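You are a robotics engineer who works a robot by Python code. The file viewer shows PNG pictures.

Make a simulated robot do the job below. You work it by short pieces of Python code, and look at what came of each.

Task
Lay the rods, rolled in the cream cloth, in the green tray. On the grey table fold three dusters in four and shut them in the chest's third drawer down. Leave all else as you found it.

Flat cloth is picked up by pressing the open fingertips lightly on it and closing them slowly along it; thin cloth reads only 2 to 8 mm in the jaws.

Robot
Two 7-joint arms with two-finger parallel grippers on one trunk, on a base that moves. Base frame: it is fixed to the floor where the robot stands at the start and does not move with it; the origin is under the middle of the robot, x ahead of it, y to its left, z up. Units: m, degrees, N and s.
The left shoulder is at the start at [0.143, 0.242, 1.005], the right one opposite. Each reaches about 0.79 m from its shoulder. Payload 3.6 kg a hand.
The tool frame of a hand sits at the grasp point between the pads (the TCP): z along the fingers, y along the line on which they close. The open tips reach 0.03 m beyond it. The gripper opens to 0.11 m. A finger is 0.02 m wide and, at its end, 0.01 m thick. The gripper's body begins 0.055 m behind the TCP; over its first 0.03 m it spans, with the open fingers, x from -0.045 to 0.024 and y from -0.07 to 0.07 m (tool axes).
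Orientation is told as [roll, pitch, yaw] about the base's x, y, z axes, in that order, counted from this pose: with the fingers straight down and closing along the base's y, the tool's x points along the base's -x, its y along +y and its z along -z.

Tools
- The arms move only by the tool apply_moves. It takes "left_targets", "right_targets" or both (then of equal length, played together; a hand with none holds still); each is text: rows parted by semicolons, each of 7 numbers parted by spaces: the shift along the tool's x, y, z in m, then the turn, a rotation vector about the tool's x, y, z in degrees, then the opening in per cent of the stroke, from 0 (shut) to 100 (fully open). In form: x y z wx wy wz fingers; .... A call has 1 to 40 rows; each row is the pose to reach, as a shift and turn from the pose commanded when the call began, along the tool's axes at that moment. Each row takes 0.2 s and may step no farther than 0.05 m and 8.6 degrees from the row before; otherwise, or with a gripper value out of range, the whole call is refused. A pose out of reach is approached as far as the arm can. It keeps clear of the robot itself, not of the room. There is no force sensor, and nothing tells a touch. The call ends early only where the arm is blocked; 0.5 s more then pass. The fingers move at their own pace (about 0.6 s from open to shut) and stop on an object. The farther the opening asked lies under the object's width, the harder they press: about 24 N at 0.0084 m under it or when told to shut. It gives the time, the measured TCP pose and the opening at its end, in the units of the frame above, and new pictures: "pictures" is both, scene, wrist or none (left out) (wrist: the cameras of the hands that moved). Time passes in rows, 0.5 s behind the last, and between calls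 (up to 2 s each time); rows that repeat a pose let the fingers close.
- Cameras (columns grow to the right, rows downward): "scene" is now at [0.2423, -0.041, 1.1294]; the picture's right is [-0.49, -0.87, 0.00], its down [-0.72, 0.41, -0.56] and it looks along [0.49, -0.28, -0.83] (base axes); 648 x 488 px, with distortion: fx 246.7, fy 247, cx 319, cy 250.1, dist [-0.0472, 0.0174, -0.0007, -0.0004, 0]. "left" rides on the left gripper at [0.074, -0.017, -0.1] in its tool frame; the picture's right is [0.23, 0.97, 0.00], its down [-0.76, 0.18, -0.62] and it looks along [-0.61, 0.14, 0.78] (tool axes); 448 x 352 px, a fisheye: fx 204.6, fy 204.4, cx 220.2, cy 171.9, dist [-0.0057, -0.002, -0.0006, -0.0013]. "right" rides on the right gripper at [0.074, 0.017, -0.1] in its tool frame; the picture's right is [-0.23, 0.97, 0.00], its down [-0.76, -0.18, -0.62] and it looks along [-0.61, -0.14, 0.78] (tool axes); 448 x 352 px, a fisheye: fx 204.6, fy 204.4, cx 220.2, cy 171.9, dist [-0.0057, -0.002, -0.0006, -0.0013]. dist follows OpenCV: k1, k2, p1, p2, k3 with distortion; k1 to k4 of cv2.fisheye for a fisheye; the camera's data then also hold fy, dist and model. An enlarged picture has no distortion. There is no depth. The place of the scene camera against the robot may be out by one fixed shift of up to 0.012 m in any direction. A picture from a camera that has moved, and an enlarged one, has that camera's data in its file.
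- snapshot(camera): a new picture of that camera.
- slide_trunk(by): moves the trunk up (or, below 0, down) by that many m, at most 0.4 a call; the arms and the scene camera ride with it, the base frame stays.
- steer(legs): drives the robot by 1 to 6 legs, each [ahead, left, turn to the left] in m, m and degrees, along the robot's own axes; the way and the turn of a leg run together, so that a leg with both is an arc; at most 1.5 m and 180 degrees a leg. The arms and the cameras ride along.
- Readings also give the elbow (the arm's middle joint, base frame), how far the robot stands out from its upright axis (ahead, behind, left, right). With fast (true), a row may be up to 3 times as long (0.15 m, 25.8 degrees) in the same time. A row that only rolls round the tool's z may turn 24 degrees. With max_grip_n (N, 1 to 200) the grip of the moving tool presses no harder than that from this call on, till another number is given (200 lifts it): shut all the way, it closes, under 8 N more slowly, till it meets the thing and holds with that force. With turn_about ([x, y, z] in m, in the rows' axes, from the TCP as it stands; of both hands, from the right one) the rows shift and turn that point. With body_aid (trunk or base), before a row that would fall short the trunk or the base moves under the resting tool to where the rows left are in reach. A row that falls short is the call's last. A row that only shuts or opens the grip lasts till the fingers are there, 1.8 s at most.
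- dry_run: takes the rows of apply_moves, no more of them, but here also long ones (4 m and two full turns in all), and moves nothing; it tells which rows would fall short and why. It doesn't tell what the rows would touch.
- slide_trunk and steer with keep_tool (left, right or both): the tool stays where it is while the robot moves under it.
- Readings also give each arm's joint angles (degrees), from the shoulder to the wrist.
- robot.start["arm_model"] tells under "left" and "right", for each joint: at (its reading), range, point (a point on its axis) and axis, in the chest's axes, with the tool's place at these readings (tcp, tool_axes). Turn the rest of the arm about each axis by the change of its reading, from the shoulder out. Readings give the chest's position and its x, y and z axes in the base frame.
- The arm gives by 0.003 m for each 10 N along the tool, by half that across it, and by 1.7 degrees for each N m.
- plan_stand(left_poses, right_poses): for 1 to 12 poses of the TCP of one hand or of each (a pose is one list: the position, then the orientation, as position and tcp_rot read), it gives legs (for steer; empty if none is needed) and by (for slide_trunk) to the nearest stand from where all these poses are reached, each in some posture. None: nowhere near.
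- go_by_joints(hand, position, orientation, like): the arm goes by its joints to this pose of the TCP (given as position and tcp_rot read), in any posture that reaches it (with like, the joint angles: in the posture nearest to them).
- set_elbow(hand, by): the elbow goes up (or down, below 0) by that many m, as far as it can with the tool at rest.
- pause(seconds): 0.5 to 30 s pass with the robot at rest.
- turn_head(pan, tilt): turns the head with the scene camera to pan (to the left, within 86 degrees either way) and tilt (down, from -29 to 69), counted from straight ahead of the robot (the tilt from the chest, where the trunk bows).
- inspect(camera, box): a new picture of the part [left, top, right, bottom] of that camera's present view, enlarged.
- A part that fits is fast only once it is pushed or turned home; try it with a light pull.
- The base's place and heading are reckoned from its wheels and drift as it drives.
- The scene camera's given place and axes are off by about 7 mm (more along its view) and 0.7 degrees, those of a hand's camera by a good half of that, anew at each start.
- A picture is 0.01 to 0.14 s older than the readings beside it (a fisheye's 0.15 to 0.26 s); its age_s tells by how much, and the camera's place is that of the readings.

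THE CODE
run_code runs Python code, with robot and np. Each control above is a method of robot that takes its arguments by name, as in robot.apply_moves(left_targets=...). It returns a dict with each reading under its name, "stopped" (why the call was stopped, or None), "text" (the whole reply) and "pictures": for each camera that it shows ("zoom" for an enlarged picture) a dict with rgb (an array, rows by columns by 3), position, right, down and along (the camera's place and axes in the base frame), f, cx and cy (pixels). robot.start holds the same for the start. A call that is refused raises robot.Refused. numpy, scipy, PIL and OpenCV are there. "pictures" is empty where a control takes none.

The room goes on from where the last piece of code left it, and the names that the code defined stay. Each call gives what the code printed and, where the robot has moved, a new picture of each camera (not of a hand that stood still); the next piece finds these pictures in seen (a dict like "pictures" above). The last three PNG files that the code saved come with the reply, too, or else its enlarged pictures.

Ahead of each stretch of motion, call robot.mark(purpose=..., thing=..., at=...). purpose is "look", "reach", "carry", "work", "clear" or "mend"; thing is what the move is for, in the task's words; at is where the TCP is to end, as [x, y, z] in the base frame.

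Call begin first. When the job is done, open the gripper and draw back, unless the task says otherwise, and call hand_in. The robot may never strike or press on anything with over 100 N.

Request:
begin()

```text
The code runs in /workdir/runs/start0.
time: 0.0
left_position: [0.4081, 0.0544, 0.8687]
left_tcp_rot: [0.0, 0.0, 0.0]
left_finger_gap: 0.11
left_joint angles: [110.2, 23.3, -78.9, 125.3, -126.1, 122.9, -120.1]
left_elbow: [0.4417, 0.3399, 1.0129]
right_position: [0.3857, -0.3512, 0.9236]
right_tcp_rot: [0.1, 0.2, 0.0]
right_finger_gap: 0.1099
right_joint angles: [26.5, 110.3, 8.9, 134.1, -97.8, 104.8, -169.2]
right_elbow: [0.1589, -0.5312, 1.1198]
trunk travel left (down, up): [-0.125, 0.638]
robot x, y, heading: [0.001, -0.0027, 0.1]
stands out: [0.506, 0.27, 0.4, 0.61]
chest position: [0.125, -0.0008, 1.0107]
chest axes: [[0.9384, 0.0, -0.3456], [0.0, 1.0, 0.0001], [0.3456, -0.0001, 0.9384]]
head pan, tilt: [-29.6, 55.8]
at 0 s; pictures: scene, right, left
```

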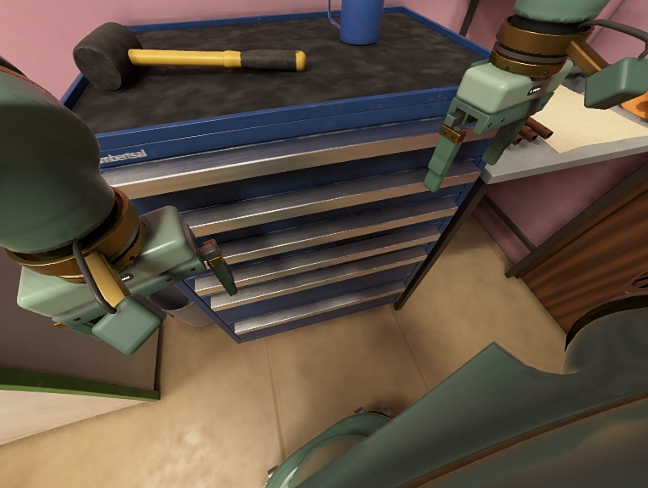

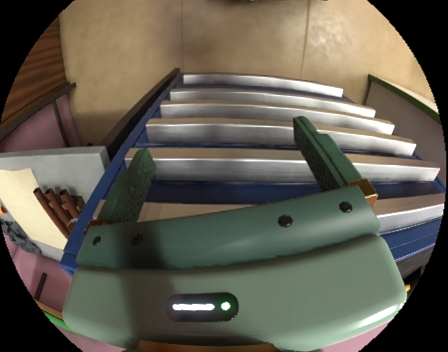

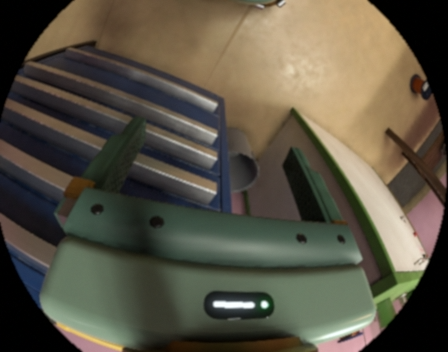

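```python
import json
for k,v in robot.start.items():
    if k=='pictures':
        for c,p in v.items():
            print(c,{kk:(vv if kk!='rgb' else vv.shape) for kk,vv in p.items()})
    else: print(k,v)
print([m for m in dir(robot) if not m.startswith('_')])
```

```text
stopped None
text time: 0.0
left_position: [0.4081, 0.0544, 0.8687]
left_tcp_rot: [0.0, 0.0, 0.0]
left_finger_gap: 0.11
left_joint angles: [110.2, 23.3, -78.9, 125.3, -126.1, 122.9, -120.1]
left_elbow: [0.4417, 0.3399, 1.0129]
right_position: [0.3857, -0.3512, 0.9236]
right_tcp_rot: [0.1, 0.2, 0.0]
right_finger_gap: 0.1099
right_joint angles: [26.5, 110.3, 8.9, 134.1, -97.8, 104.8, -169.2]
right_elbow: [0.1589, -0.5312, 1.1198]
trunk travel left (down, up): [-0.125, 0.638]
robot x, y, heading: [0.001, -0.0027, 0.1]
stands out: [0.506, 0.27, 0.4, 0.61]
chest position: [0.125, -0.0008, 1.0107]
chest axes: [[0.9384, 0.0, -0.3456], [0.0, 1.0, 0.0001], [0.3456, -0.0001, 0.9384]]
head pan, tilt: [-29.6, 55.8]
time 0.0
left_position [0.4081, 0.0544, 0.8687]
left_tcp_rot [0.0, 0.0, 0.0]
left_finger_gap 0.11
left_joint angles [110.2, 23.3, -78.9, 125.3, -126.1, 122.9, -120.1]
left_elbow [0.4417, 0.3399, 1.0129]
right_position [0.3857, -0.3512, 0.9236]
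right_tcp_rot [0.1, 0.2, 0.0]
right_finger_gap 0.1099
right_joint angles [26.5, 110.3, 8.9, 134.1, -97.8, 104.8, -169.2]
right_elbow [0.1589, -0.5312, 1.1198]
trunk travel left (down, up) [-0.125, 0.638]
robot x, y, heading [0.001, -0.0027, 0.1]
stands out [0.506, 0.27, 0.4, 0.61]
chest position [0.125, -0.0008, 1.0107]
chest axes [[0.9384, 0.0, -0.3456], [0.0, 1.0, 0.0001], [0.3456, -0.0001, 0.9384]]
head pan, tilt [-29.6, 55.8]
scene {'position': array([ 0.2423, -0.041 ,  1.1294]), 'right': array([-4.945e-01, -8.692e-01,  2.000e-04]), 'down': array([-0.7193,  0.4091, -0.5614]), 'along': array([ 0.4879, -0.2778, -0.8275]), 'f': 246.7, 'cx': 319.0, 'cy': 250.1, 'fy': 247.0, 'dist': array([-0.0472,  0.0174, -0.0007, -0.0004,  0.    ]), 'model': 'radial', 'age_s': 0.048, 'rgb': (488, 648, 3)}
right {'position': array([ 0.3118, -0.335 ,  1.0259]), 'right': array([2.272e-01, 9.739e-01, 6.000e-04]), 'down': array([ 0.7605, -0.1779,  0.6244]), 'along': array([ 0.6081, -0.1414, -0.7811]), 'f': 204.6, 'cx': 220.2, 'cy': 171.9, 'fy': 204.4, 'dist': array([-0.0057, -0.002 , -0.0006, -0.0013]), 'model': 'fisheye', 'age_s': 0.209, 'rgb': (352, 448, 3)}
left {'position': array([0.3342, 0.0383, 0.9699]), 'right': array([-0.2266,  0.974 ,  0.0015]), 'down': array([0.7626, 0.1764, 0.6224]), 'along': array([ 0.606 ,  0.1422, -0.7828]), 'f': 204.6, 'cx': 220.2, 'cy': 171.9, 'fy': 204.4, 'dist': array([-0.0057, -0.002 , -0.0006, -0.0013]), 'model': 'fisheye', 'age_s': 0.176, 'rgb': (352, 448, 3)}
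arm_model {'left': {'at': [110.24, 23.26, -78.86, 125.27, -126.06, 122.92, -120.05], 'range': [[-66.0, 170.0], [-23.0, 147.0], [-147.0, 147.0], [2.0, 144.0], [-164.0, 164.0], [-164.0, 164.0], [-172.0, 172.0]], 'point': [[0.0193, 0.1738, 0.0001], [0.0193, 0.2419, 0.0001], [0.0999, 0.2788, 0.0299], [0.2968, 0.3388, 0.1086], [0.2988, 0.2442, 0.1283], [0.2487, 0.0554, 0.1428], [0.2677, 0.0554, 0.0912]], 'axis': [[0.0, -1.0, 0.0001], [-0.3465, 0.0001, 0.938], [-0.8618, -0.395, -0.3183], [0.4116, -0.1777, -0.8939], [0.2555, 0.964, -0.0739], [0.5304, 0.4341, 0.7282], [-0.3456, 0.0004, 0.9384]], 'slides': [False, False, False, False, False, False, False], 'tcp': [0.3144, 0.0553, -0.0355], 'tool_axes': [[-0.9384, -0.0003, -0.3456], [-0.0002, 1.0, -0.0005], [0.3456, -0.0004, -0.9384]]}, 'right': {'at': [26.52, 110.3, 8.88, 134.11, -97.82, 104.79, -169.18], 'range': [[-66.0, 170.0], [-23.0, 147.0], [-147.0, 147.0], [2.0, 144.0], [-164.0, 164.0], [-164.0, 164.0], [-172.0, 172.0]], 'point': [[0.0193, -0.1735, 0.0001], [0.0193, -0.2416, 0.0001], [0.0047, -0.3294, 0.0292], [-0.0053, -0.5326, 0.1136], [0.0723, -0.4875, 0.1496], [0.2086, -0.3521, 0.1876], [0.2276, -0.352, 0.136]], 'axis': [[0.0, -1.0, 0.0001], [-0.8945, 0.0, -0.4472], [-0.1551, -0.9379, 0.3104], [-0.5524, 0.3428, 0.7598], [0.696, 0.6913, 0.1942], [0.0198, 0.851, -0.5248], [0.3453, 0.001, -0.9385]], 'slides': [False, False, False, False, False, False, False], 'tcp': [0.2742, -0.3519, 0.0093], 'tool_axes': [[-0.9385, -0.0001, -0.3453], [-0.0004, 1.0, 0.0009], [0.3453, 0.001, -0.9385]]}}
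['Refused', 'start']
at 0 s; pictures: none, as the robot has not moved
```

```python
from PIL import Image
import cv2
def save(p,name,s=1):
    im=Image.fromarray(p['rgb'] if isinstance(p,dict) else p)
    if s!=1: im=im.resize((int(im.width*s),int(im.height*s)),Image.LANCZOS)
    im.save(name)
P={}
robot.mark(purpose="look",thing="room",at=[0.3857,-0.3512,0.9236])
r=robot.turn_head(pan=-75,tilt=25); P['a']=r['pictures']['scene']; save(P['a'],'a.png',2)
r=robot.turn_head(pan=0,tilt=15); P['b']=r['pictures']['scene']; save(P['b'],'b.png',2)
r=robot.turn_head(pan=75,tilt=20); P['c']=r['pictures']['scene']; save(P['c'],'c.png',2)
print(r['text'])
```

```text
time: 5.3
left_position: [0.4081, 0.0543, 0.869]
left_tcp_rot: [0.0, 0.1, 0.0]
left_finger_gap: 0.11
left_joint angles: [110.3, 23.2, -78.8, 125.2, -126.0, 122.9, -120.1]
left_elbow: [0.4425, 0.3368, 1.0088]
right_position: [0.386, -0.3511, 0.9235]
right_tcp_rot: [0.1, 0.2, 0.0]
right_finger_gap: 0.1099
right_joint angles: [26.4, 110.3, 9.0, 134.1, -97.8, 104.7, -169.2]
right_elbow: [0.1589, -0.5312, 1.1198]
trunk travel left (down, up): [-0.125, 0.638]
robot x, y, heading: [0.001, -0.0027, 0.1]
stands out: [0.506, 0.27, 0.4, 0.61]
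chest position: [0.125, -0.0008, 1.0107]
chest axes: [[0.9384, 0.0, -0.3456], [0.0, 1.0, 0.0001], [0.3456, -0.0001, 0.9384]]
head pan, tilt: [75.1, 20.1]
at 5 s; pictures: scene, a.png, b.png, c.png
```

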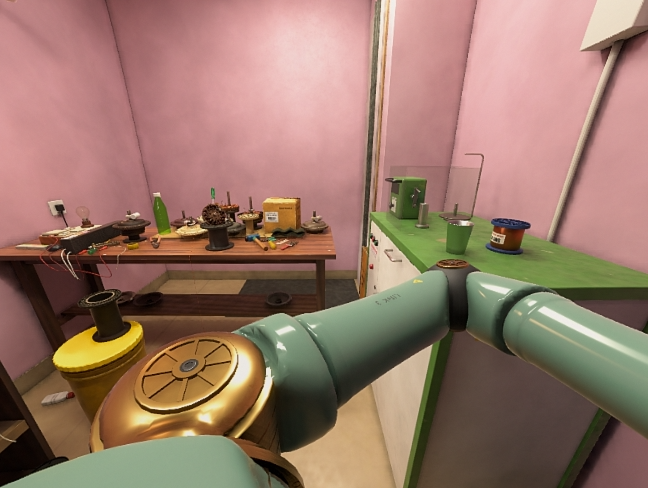

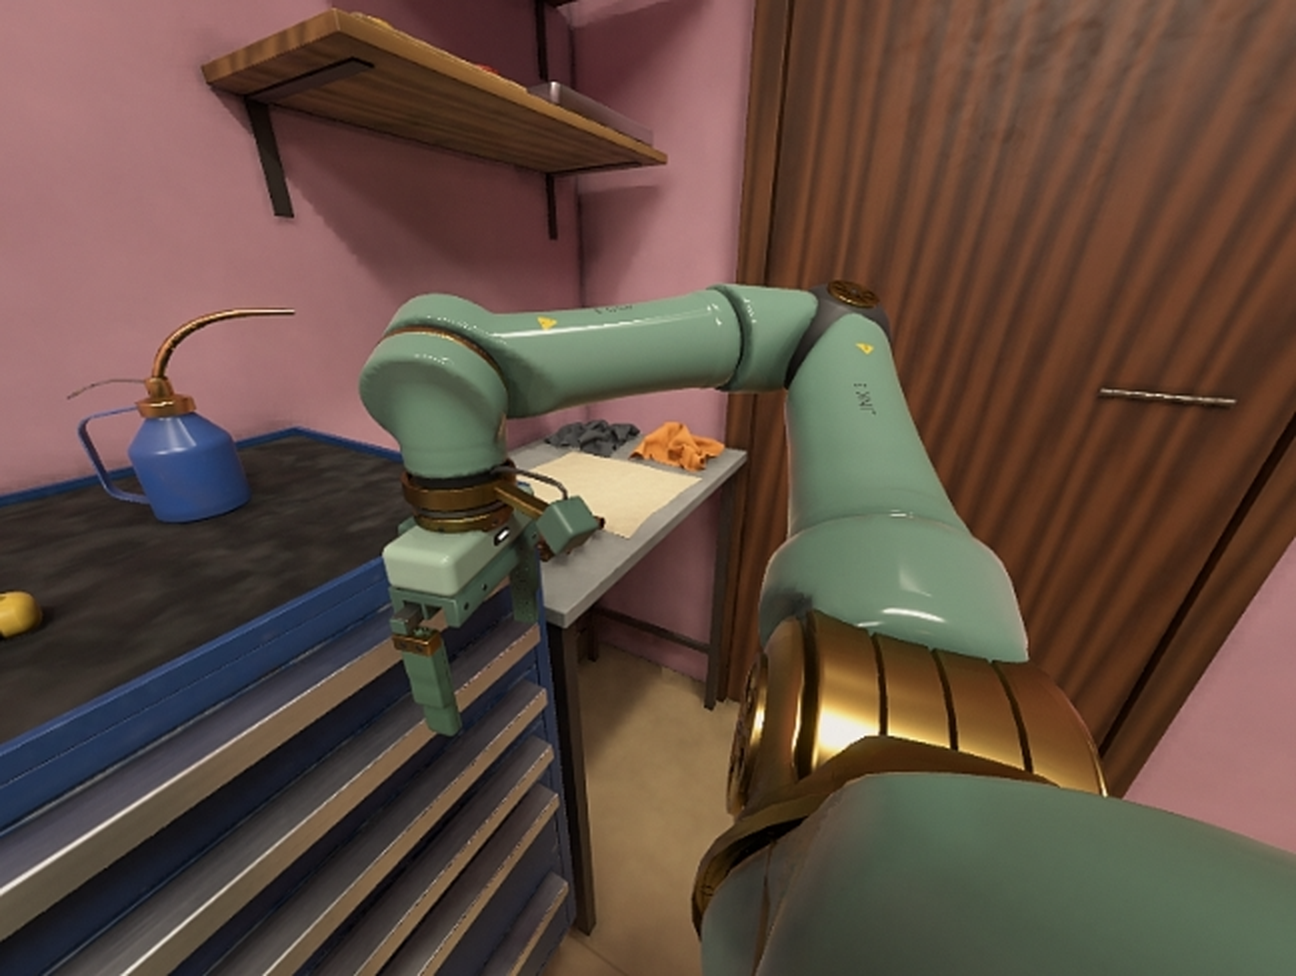

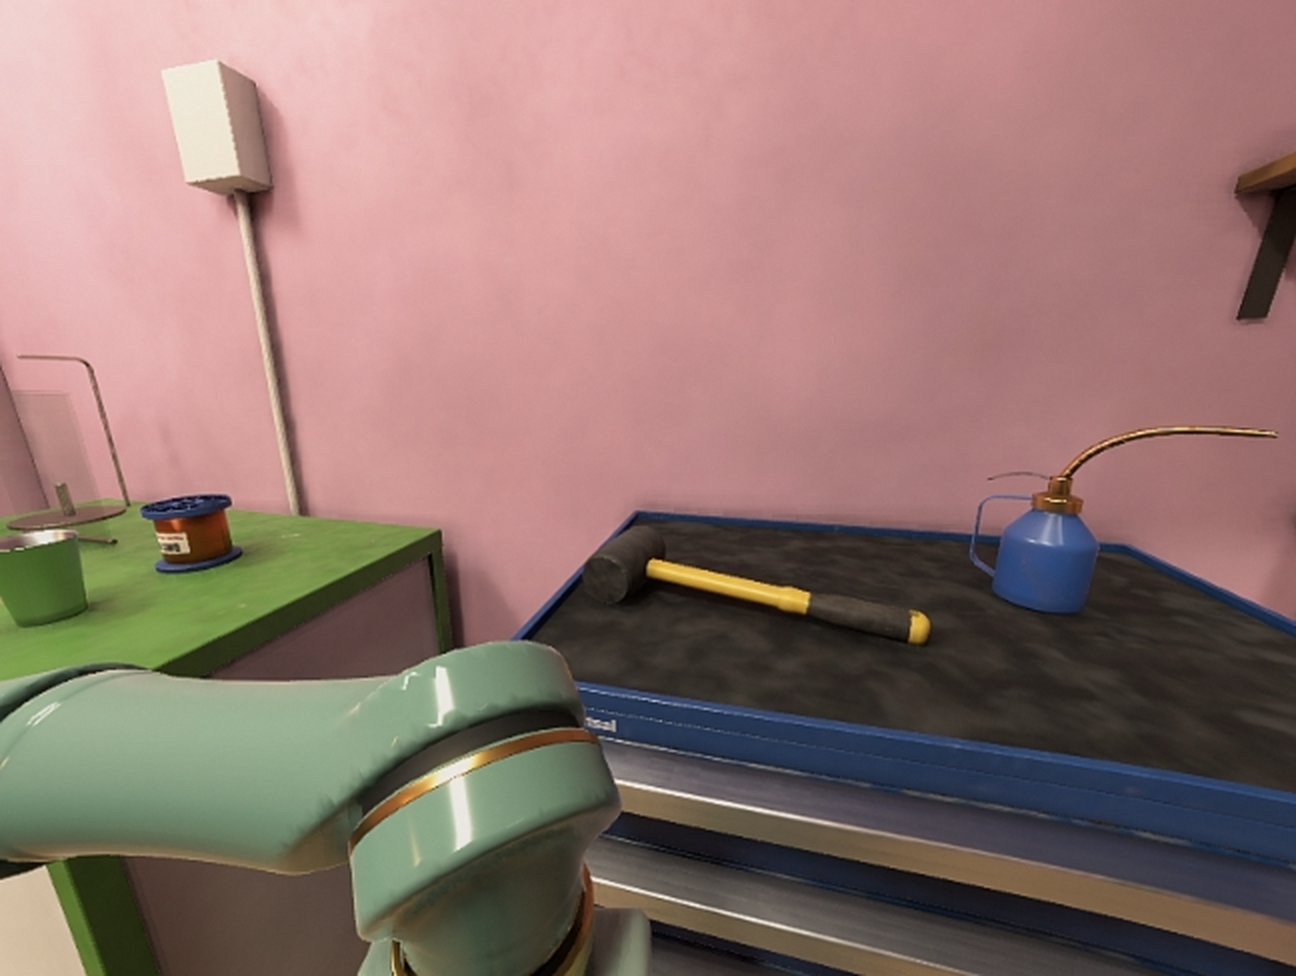

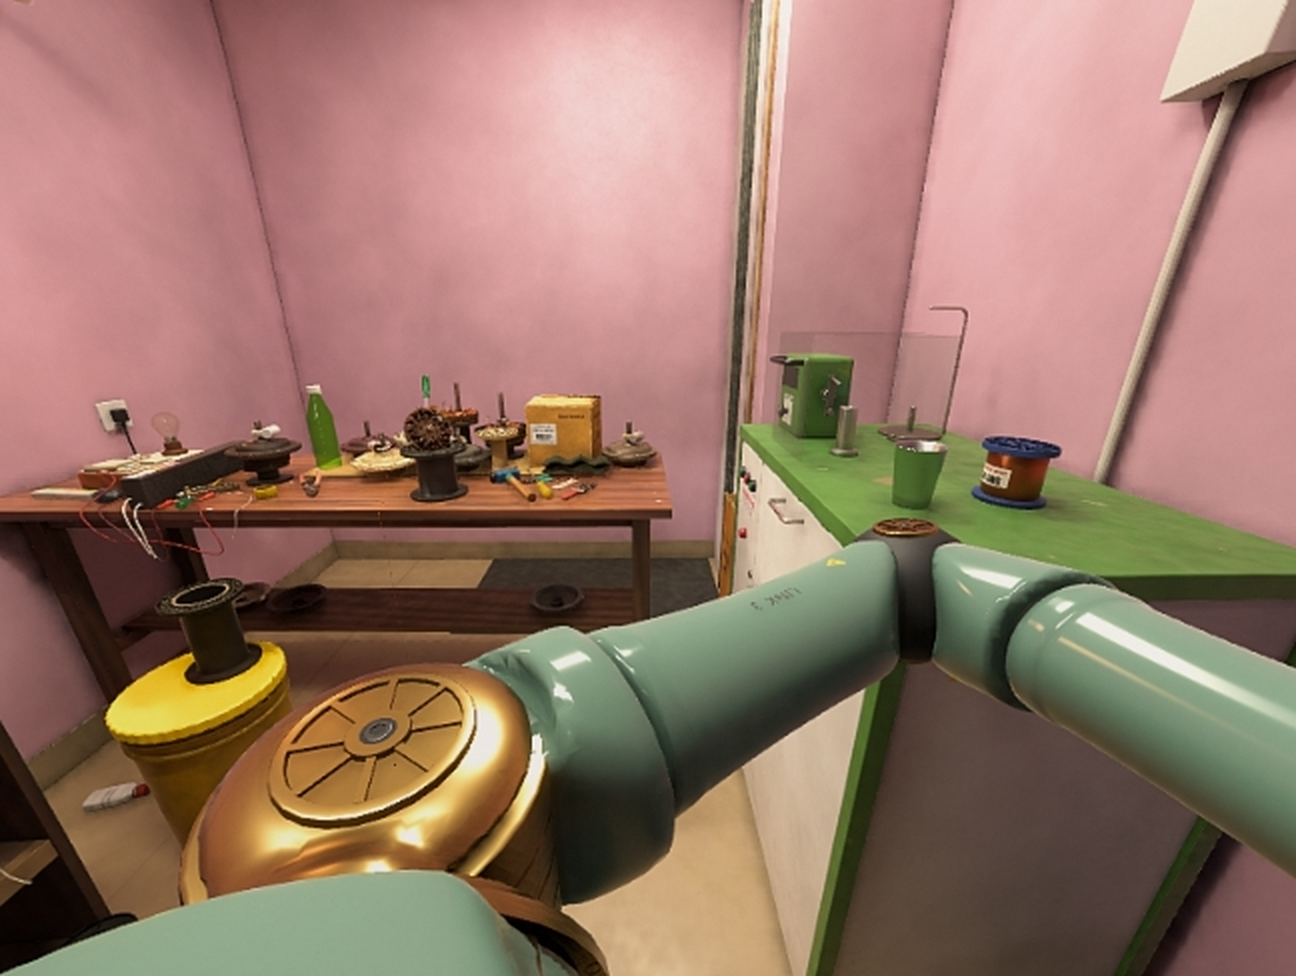

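```python
def ray(p,u,v):
    m=p.get('model',None)
    K=np.array([[p['f'],0,p['cx']],[0,p.get('fy',p['f']),p['cy']],[0,0,1.]])
    pt=np.array([[[u,v]]],float)
    if m=='fisheye':
        x,y=cv2.fisheye.undistortPoints(pt,K,np.array(p['dist'],float))[0,0]
    elif m=='radial':
        x,y=cv2.undistortPointsIter(pt,K,np.array(p['dist'],float),None,None,(3,100,1e-9))[0,0]
    else:
        x,y=(u-p['cx'])/p['f'],(v-p['cy'])/p.get('fy',p['f'])
    d=np.array(p['right'])*x+np.array(p['down'])*y+np.array(p['along'])
    return np.array(p['position']),d/np.linalg.norm(d)
def onz(p,u,v,z):
    o,d=ray(p,u,v); return o+d*(z-o[2])/d[2]
def onplane(p,u,v,q,n):
    o,d=ray(p,u,v); n=np.array(n,float); return o+d*((np.array(q)-o)@n)/(d@n)
def proj(p,X):
    X=np.atleast_2d(np.array(X,float))-np.array(p['position'])
    c=np.stack([X@np.array(p['right']),X@np.array(p['down']),X@np.array(p['along'])],1)
    m=p.get('model',None); f=p['f']; fy=p.get('fy',f)
    if m=='fisheye':
        rr=np.hypot(c[:,0],c[:,1])+1e-12; th=np.arctan2(rr,c[:,2]); k=p['dist']
        td=th*(1+k[0]*th**2+k[1]*th**4+k[2]*th**6+k[3]*th**8)
        x=c[:,0]/rr*td;y=c[:,1]/rr*td
    else:
        x=c[:,0]/c[:,2];y=c[:,1]/c[:,2]
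        if m=='radial':
            k1,k2,p1,p2,k3=p['dist'];r2=x*x+y*y;g=1+k1*r2+k2*r2**2+k3*r2**3
            x,y=x*g+2*p1*x*y+p2*(r2+2*x*x),y*g+p1*(r2+2*y*y)+2*p2*x*y
    return np.stack([f*x+p['cx'],fy*y+p['cy']],1)
def tri(obs):
    A=np.zeros((3,3));b=np.zeros(3);R=[]
    for p,u,v in obs:
        o,d=ray(p,u,v);M=np.eye(3)-np.outer(d,d);A+=M;b+=M@o;R.append((o,M))
    X=np.linalg.solve(A,b)
    return X,[round(float(np.linalg.norm(M@(X-o))),4) for o,M in R]
np.set_printoptions(precision=4,suppress=True)
P['0']=robot.start['pictures']['scene'];P['0r']=robot.start['pictures']['right'];P['0l']=robot.start['pictures']['left']
r=robot.turn_head(pan=-60,tilt=25); P['d']=r['pictures']['scene']; save(P['d'],'a.png',2)
z=robot.inspect(camera='scene',box=[270,170,490,340]); P['dz']=z['pictures']['zoom']; save(P['dz'],'b.png'); print({k:v for k,v in P['dz'].items() if k!='rgb'},P['dz']['rgb'].shape)
z=robot.inspect(camera='right',box=[0,130,140,300]); P['rz']=z['pictures']['zoom']; save(P['rz'],'c.png')
for n,(u,v) in dict(chestL=(238,343),chestR=(393,303),leg=(397,309),green=(160,399),door1=(507,276),door2=(566,333)).items():
    print(n,onz(P['0'],u,v,0))
```

```text
{'position': array([ 0.2259, -0.0958,  1.1826]), 'right': array([-0.8654, -0.5011,  0.0005]), 'down': array([-0.2121,  0.3654, -0.9064]), 'along': array([ 0.454 , -0.7845, -0.4225]), 'f': 691.8, 'cx': 147.3, 'cy': 229.0, 'age_s': 0.047} (488, 648, 3)
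chestL [0.6527 0.1395 0.    ]
chestR [ 0.4606 -0.5793  0.    ]
leg [ 0.427  -0.5766 -0.    ]
green [0.5968 0.4889 0.    ]
door1 [ 0.2733 -1.2013  0.    ]
door2 [-0.0609 -1.1849  0.    ]
at 8 s; pictures: scene, a.png, b.png, c.png
```

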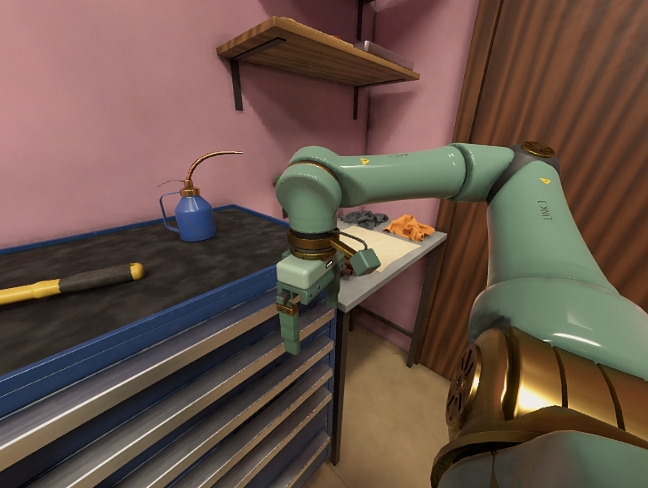

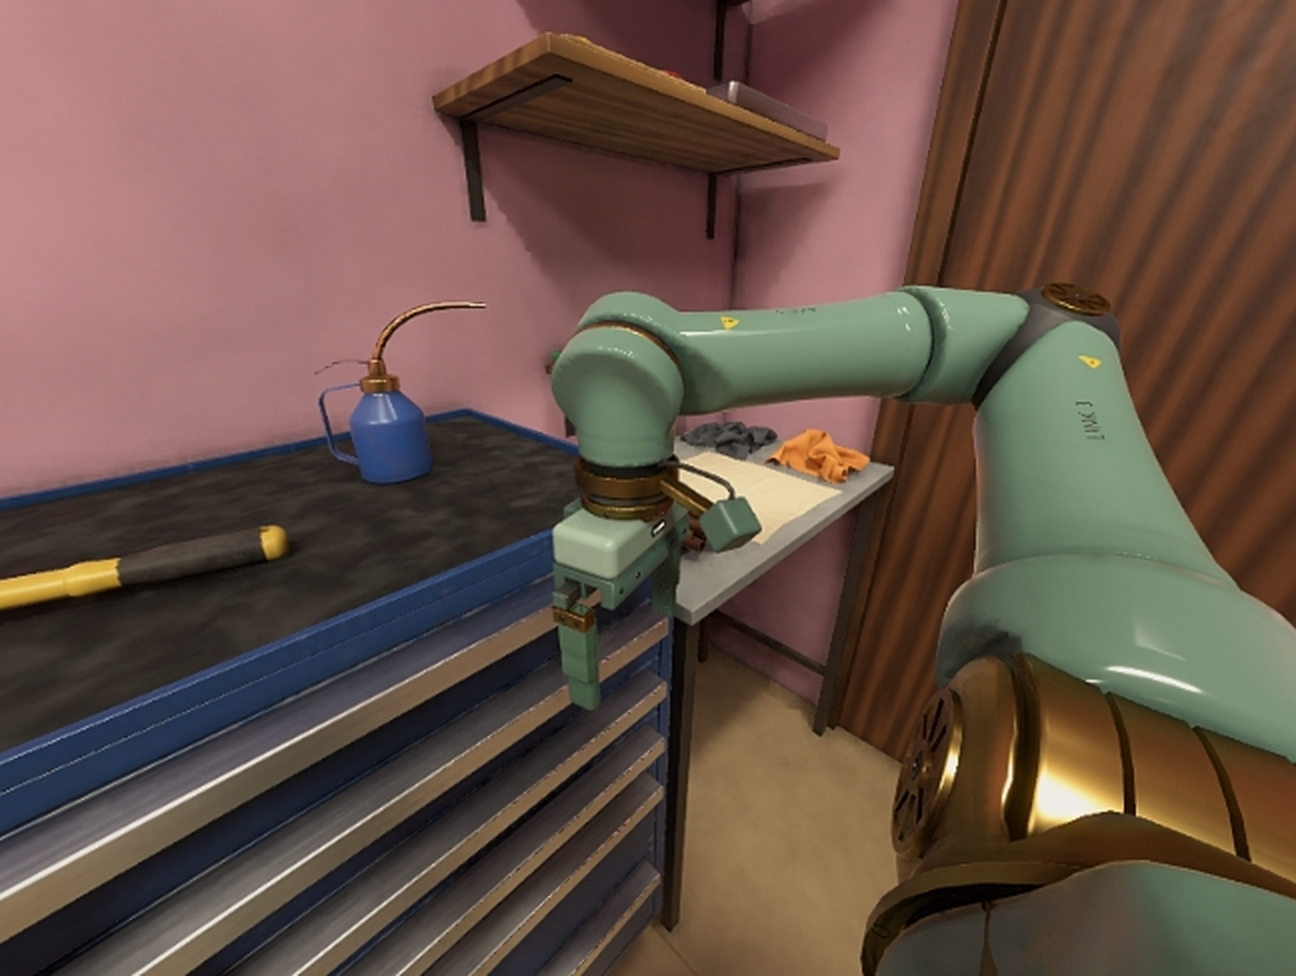

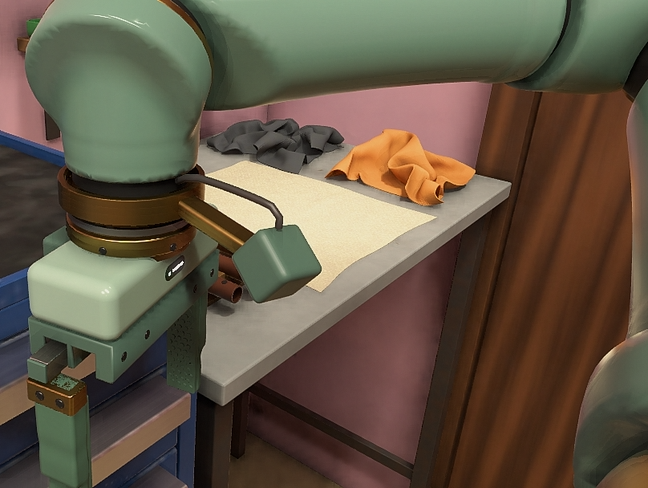

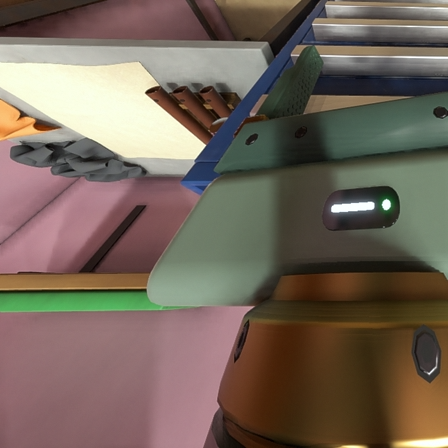

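```python
robot.mark(purpose="look",thing="grey table",at=[0.386,-0.351,1.25])
r=robot.slide_trunk(by=0.33); print(r['text'])
r=robot.turn_head(pan=-60,tilt=45); P['e']=r['pictures']['scene']; save(P['e'],'a.png',2)
P['er']=robot.snapshot(camera='right')['pictures']['right']; save(P['er'],'b.png',2)
```

```text
time: 12.2
left_position: [0.4073, 0.055, 1.1972]
left_tcp_rot: [-0.3, 0.0, -0.1]
left_finger_gap: 0.11
left_joint angles: [110.0, 21.8, -101.9, 103.4, -104.9, 97.2, -130.8]
left_elbow: [0.3268, 0.3302, 1.4249]
right_position: [0.3863, -0.3518, 1.2541]
right_tcp_rot: [0.1, 0.3, 0.0]
right_finger_gap: 0.1099
right_joint angles: [-21.2, 125.6, 24.7, 112.7, -87.2, 89.6, -172.6]
right_elbow: [0.1378, -0.4881, 1.505]
trunk travel left (down, up): [-0.455, 0.308]
robot x, y, heading: [0.001, -0.0027, 0.1]
stands out: [0.467, 0.27, 0.391, 0.567]
chest position: [0.0172, 0.0009, 1.341]
chest axes: [[0.999, 0.0, -0.0454], [0.0, 1.0, 0.0002], [0.0454, -0.0002, 0.999]]
head pan, tilt: [-59.9, 25.0]
at 13 s; pictures: scene, right, left, a.png, b.png
```

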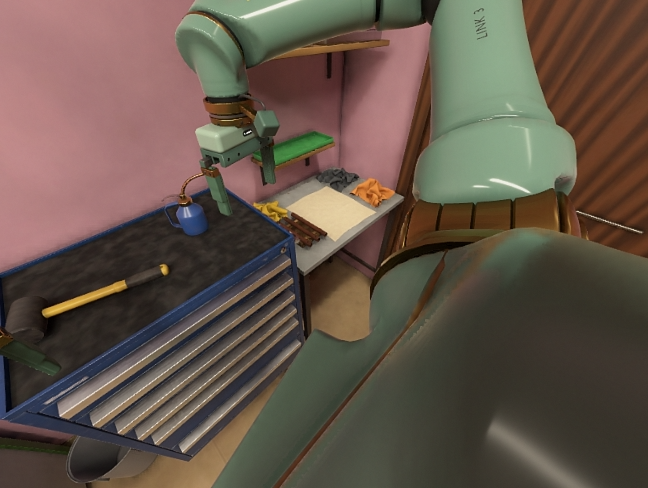

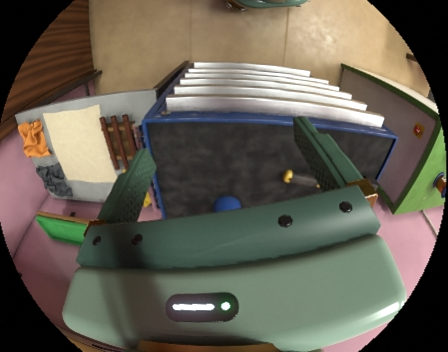

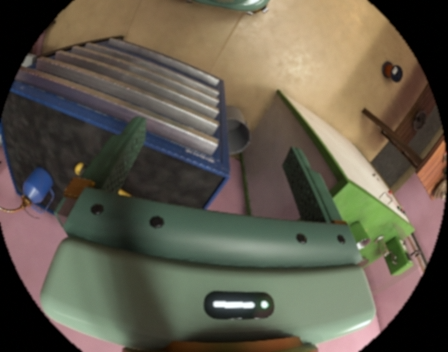

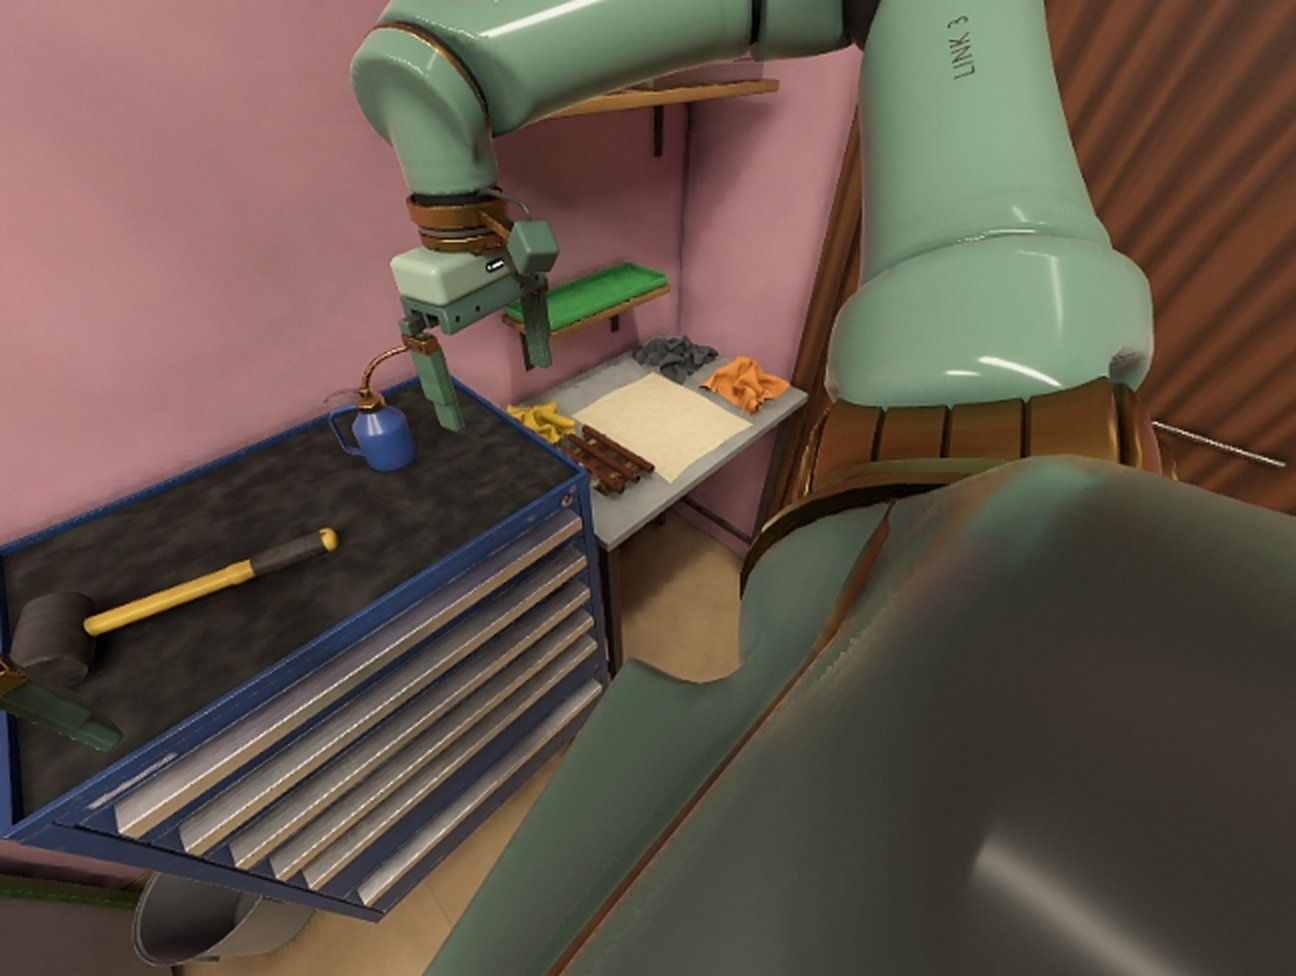

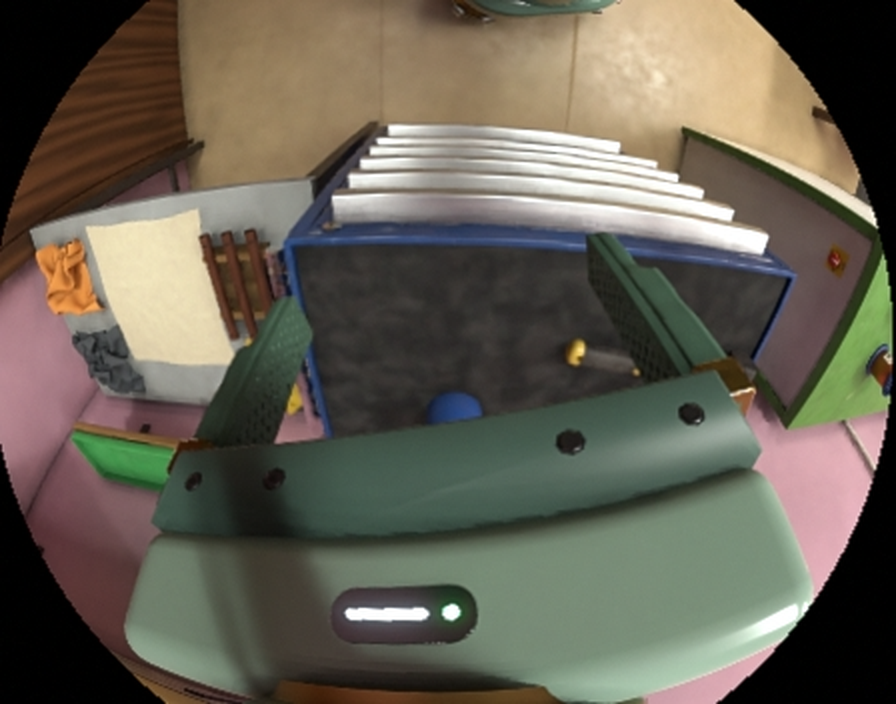

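```python
z=robot.inspect(camera='scene',box=[235,115,415,280]); P['ez']=z['pictures']['zoom']; save(P['ez'],'a.png',2)
z=robot.inspect(camera='right',box=[10,70,170,260]); P['erz']=z['pictures']['zoom']; save(P['erz'],'b.png',2)
z=robot.inspect(camera='scene',box=[245,190,335,260]); P['ez2']=z['pictures']['zoom']; save(P['ez2'],'c.png',2)
th=np.radians(-15.0)
def room(X):
    X=np.array(X);c,s=np.cos(th),np.sin(th)
    return np.array([c*X[0]+s*X[1],-s*X[0]+c*X[1],X[2]])
for n,o in dict(tabFR=[(P['d'],894/2,467/2),(P['e'],808/2,393/2),(P['er'],30/2,230/2)],
   tabFL=[(P['d'],692/2,614/2),(P['e'],608/2,543/2),(P['er'],311/2,180/2)],
   chestTR=[(P['e'],586/2,473/2),(P['er'],286/2,241/2)],
   chestBR=[(P['d'],467/2,409/2),(P['e'],450/2,373/2)],
   chestFL=[(P['e'],8/2,838/2),(P['er'],797/2,273/2)],
   ).items():
    X,e=tri(o);print(n,X,room(X),e)
```

```text
tabFR [ 0.241  -1.2095  0.8065] [ 0.5458 -1.1059  0.8065] [0.0016, 0.0014, 0.0027]
tabFL [ 0.4109 -0.5454  0.807 ] [ 0.5381 -0.4204  0.807 ] [0.0008, 0.0026, 0.0026]
chestTR [ 0.4347 -0.5321  0.9753] [ 0.5576 -0.4015  0.9753] [0.0025, 0.0025]
chestBR [ 0.837  -0.6314  0.9821] [ 0.9719 -0.3933  0.9821] [0.0116, 0.0116]
chestFL [0.6027 0.1164 0.9719] [0.552  0.2684 0.9719] [0.0019, 0.0019]
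at 13 s; pictures: a.png, b.png, c.png
```

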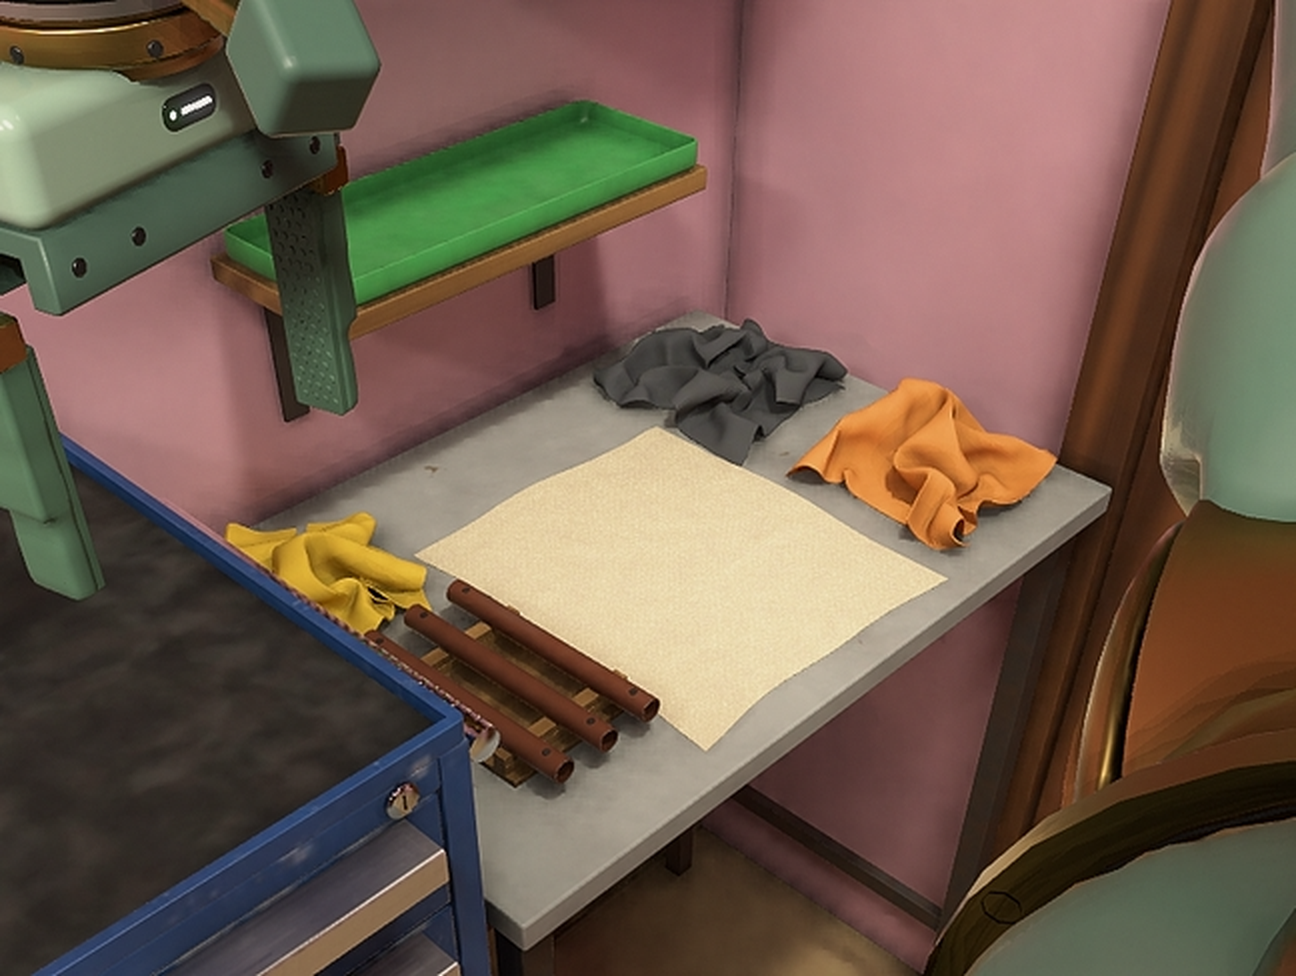

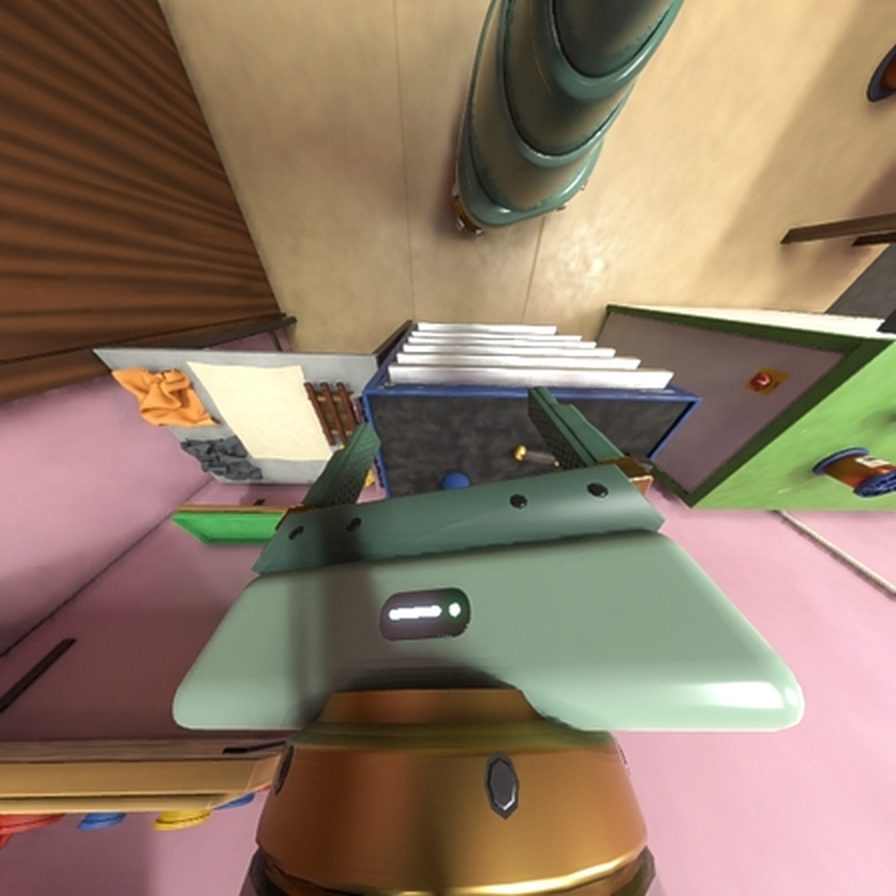

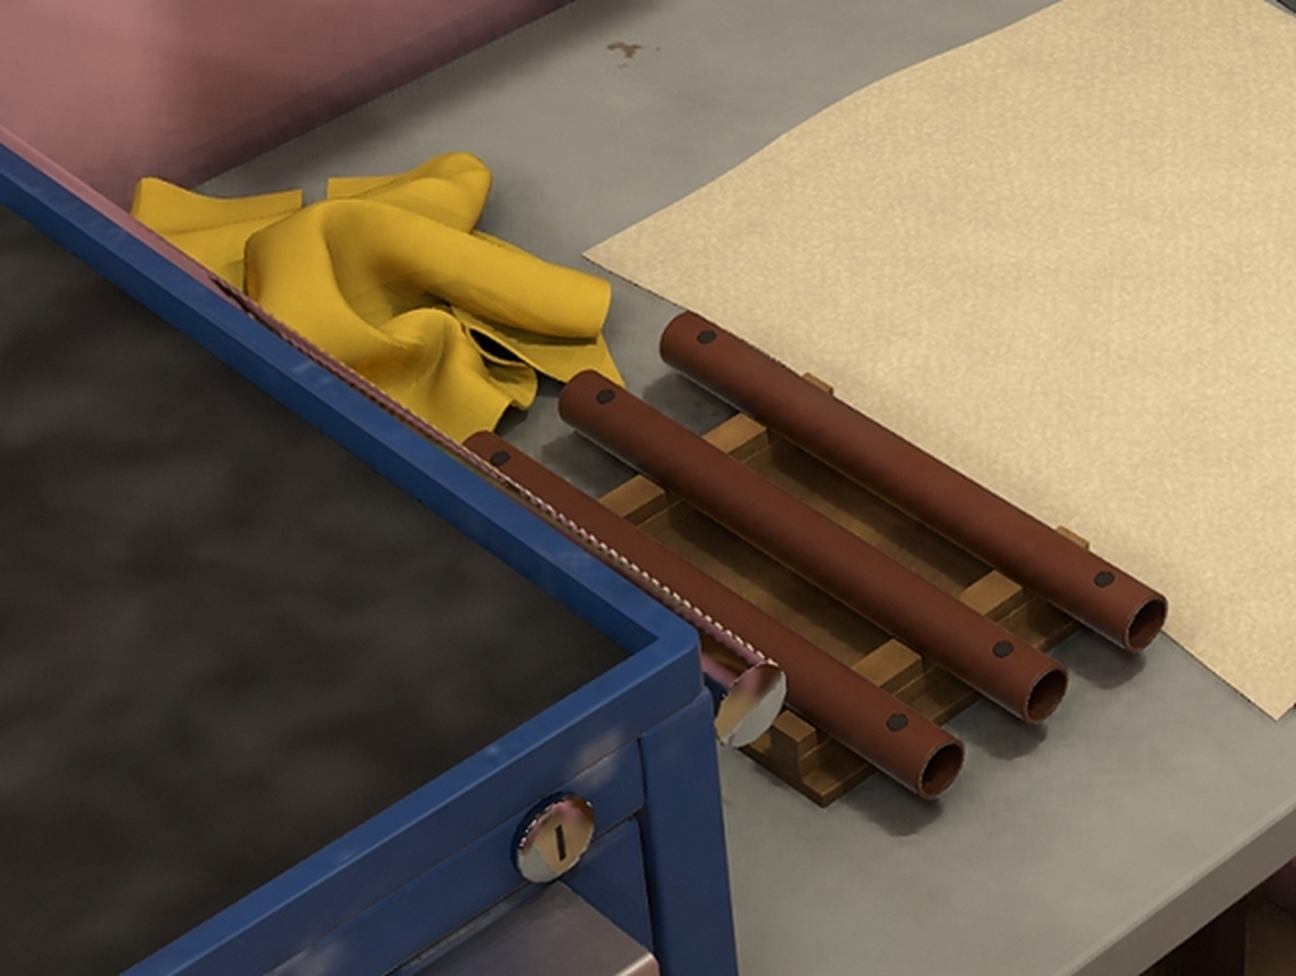

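```python
ZT=0.807
p=P['ez']
for n,(u,v) in dict(c1=(415,555),c2=(657,427),c3=(947,578),c4=(706,750),tFL=(523,925),tFR=(1110,487),tBR=(697,310),tB=(250,527),
   or1=(787,475),or2=(962,548),or3=(1057,460),gr1=(595,380),gr2=(742,465),gr3=(847,375),y1=(432,610),y2=(228,540)).items():
    print(n,room(onz(p,u/2,v/2,ZT)))
p=P['ez2']
for n,(u,v) in dict(r1a=(1147,623),r1b=(683,338),r2a=(1047,693),r2b=(583,397),r3a=(941,770),r3b=(480,455)).items():
    print(n,room(onz(p,u/2,v/2,ZT+0.03)))
print('rack',room(onz(p,825/2,805/2,ZT)))
p=P['ez']
for n,(u,v) in dict(trayFR=(697,140),trayBR=(585,100),trayBL=(225,232),shFR=(706,170),shBL=(213,258)).items():
    print(n,[room(onz(p,u/2,v/2,z)) for z in (0.95,1.0,1.05)])
print(tri([(P['ez'],697/2,140/2),(P['erz'],173/2,516/2)]))
for n,o in dict(shelfFR=[(P['d'],839/2,152/2),(P['e'],778/2,86/2)],
   bracket=[(P['d'],711/2,238/2),(P['e'],659/2,156/2)],
   trayFR=[(P['ez'],697/2,140/2),(P['erz'],173/2,516/2)],
   trayBR=[(P['ez'],585/2,100/2),(P['erz'],204/2,542/2)],
   shFL=[(P['d'],551/2,36/2),(P['a'],335/2,10/2)],
   handle1=[(P['a'],1100/2,391/2),(P['e'],1153/2,423/2)],
   handle2=[(P['a'],1236/2,401/2),(P['e'],1286/2,464/2)],
   ).items():
    X,e=tri(o);print(n,room(X),e)
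p=P['erz']
for n,(u,v) in dict(d1=(280,315),d2=(160,0)).items(): print(n,room(onz(p,u/2,v/2,0)))
```

```text
c1 [ 0.8846 -0.6216  0.807 ]
c2 [ 0.883  -0.9006  0.807 ]
c3 [ 0.5649 -0.8987  0.807 ]
c4 [ 0.5651 -0.6178  0.807 ]
tFL [ 0.5383 -0.4223  0.807 ]
tFR [ 0.5434 -1.1034  0.807 ]
tBR [ 1.0102 -1.0917  0.807 ]
tB [ 1.0107 -0.5506  0.807 ]
or1 [ 0.7495 -0.923   0.807 ]
or2 [ 0.5802 -0.9406  0.807 ]
or3 [ 0.5987 -1.1081  0.807 ]
gr1 [ 0.9824 -0.9201  0.807 ]
gr2 [ 0.7874 -0.9074  0.807 ]
gr3 [ 0.821  -1.0954  0.807 ]
y1 [ 0.8196 -0.5851  0.807 ]
y2 [ 1.008  -0.5272  0.807 ]
r1a [ 0.5977 -0.5963  0.837 ]
r1b [ 0.7936 -0.5903  0.837 ]
r2a [ 0.5969 -0.5553  0.837 ]
r2b [ 0.7925 -0.549   0.837 ]
r3a [ 0.5954 -0.513   0.837 ]
r3b [ 0.7924 -0.509   0.837 ]
rack [ 0.6312 -0.5009  0.807 ]
trayFR [array([ 1.0572, -1.1338,  0.95  ]), array([ 0.9676, -1.0334,  1.    ]), array([ 0.8779, -0.933 ,  1.05  ])]
trayBR [array([ 1.2103, -1.1311,  0.95  ]), array([ 1.1064, -1.0309,  1.    ]), array([ 1.0024, -0.9308,  1.05  ])]
trayBL [array([ 1.2051, -0.6905,  0.95  ]), array([ 1.1017, -0.6315,  1.    ]), array([ 0.9982, -0.5726,  1.05  ])]
shFR [array([ 1.0018, -1.086 ,  0.95  ]), array([ 0.9173, -0.99  ,  1.    ]), array([ 0.8328, -0.8941,  1.05  ])]
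shBL [array([ 1.1693, -0.6541,  0.95  ]), array([ 1.0692, -0.5986,  1.    ]), array([ 0.9691, -0.543 ,  1.05  ])]
(array([ 0.6283, -1.1716,  1.0303]), [0.0016, 0.0016])
shelfFR [ 0.7582 -1.0909  1.3946] [0.0015, 0.0015]
bracket [ 1.0206 -1.0476  1.2543] [0.001, 0.001]
trayFR [ 0.9101 -0.9691  1.0303] [0.0016, 0.0016]
trayBR [ 1.015  -0.9426  1.0451] [0.001, 0.001]
shFL [ 0.7389 -0.4088  1.3959] [0.0011, 0.0011]
handle1 [-0.0467 -1.1352  1.0095] [0.0007, 0.0007]
handle2 [-0.2049 -1.1368  1.0121] [0.0011, 0.0011]
d1 [ 0.5626 -1.1615  0.    ]
d2 [-0.2592 -1.1471  0.    ]
at 13 s; pictures: none, as the robot has not moved
```

```python
from scipy.spatial.transform import Rotation as Rot
def base(X):
    X=np.array(X,float);c,s=np.cos(th),np.sin(th)
    return np.array([c*X[0]-s*X[1],s*X[0]+c*X[1],X[2]])
d=robot.dry_run(right_targets="0 0 0.1 0 0 0 100; 0 0.1 0.2 0 0 0 100")
print(d)
lp=[list(base(x))+o for x,o in [([0.7,-0.55,0.84],[0,0,-15]),([0.85,-0.68,0.84],[0,-20,-15]),([0.58,-0.65,0.84],[0,0,-15]),([0.95,-0.77,1.06],[0,-45,-15])]]
rp=[list(base(x))+o for x,o in [([0.85,-0.88,0.84],[0,-20,-15]),([0.58,-0.88,0.84],[0,0,-15])]]
print(robot.plan_stand(left_poses=lp,right_poses=rp))
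p=P['erz']
for n,(u,v) in dict(b1=(480,235),b2=(456,210),b3=(585,188),b4=(530,222)).items(): print(n,onz(p,u/2,v/2,0),onz(p,u/2,v/2,0.15))
z=robot.inspect(camera='scene',box=[220,220,350,380]); P['ez3']=z['pictures']['zoom']; save(P['ez3'],'a.png',2)
z=robot.inspect(camera='right',box=[120,80,190,190]); P['erz2']=z['pictures']['zoom']; save(P['erz2'],'b.png',2)
z=robot.inspect(camera='scene',box=[20,350,200,480]); P['ez4']=z['pictures']['zoom']; save(P['ez4'],'c.png',2)
```

```text
{'stopped': None, 'text': 'every row is in reach', 'every row is in reach': '', 'pictures': {}}
{'stopped': None, 'text': 'legs: [[0.15, -0.825, 0.0], [0.0, 0.0, -15.0]]\nby: -0.1', 'legs': [[0.15, -0.825, 0.0], [0.0, 0.0, -15.0]], 'by': -0.1, 'pictures': {}}
b1 [ 0.1833 -0.152   0.    ] [ 0.1977 -0.1722  0.15  ]
b2 [ 0.0829 -0.2436  0.    ] [ 0.1084 -0.2537  0.15  ]
b3 [0.1449 0.2931 0.    ] [0.1636 0.2237 0.15  ]
b4 [0.1932 0.0708 0.    ] [0.2065 0.0259 0.15  ]
at 13 s; pictures: scene, a.png, b.png, c.png
```

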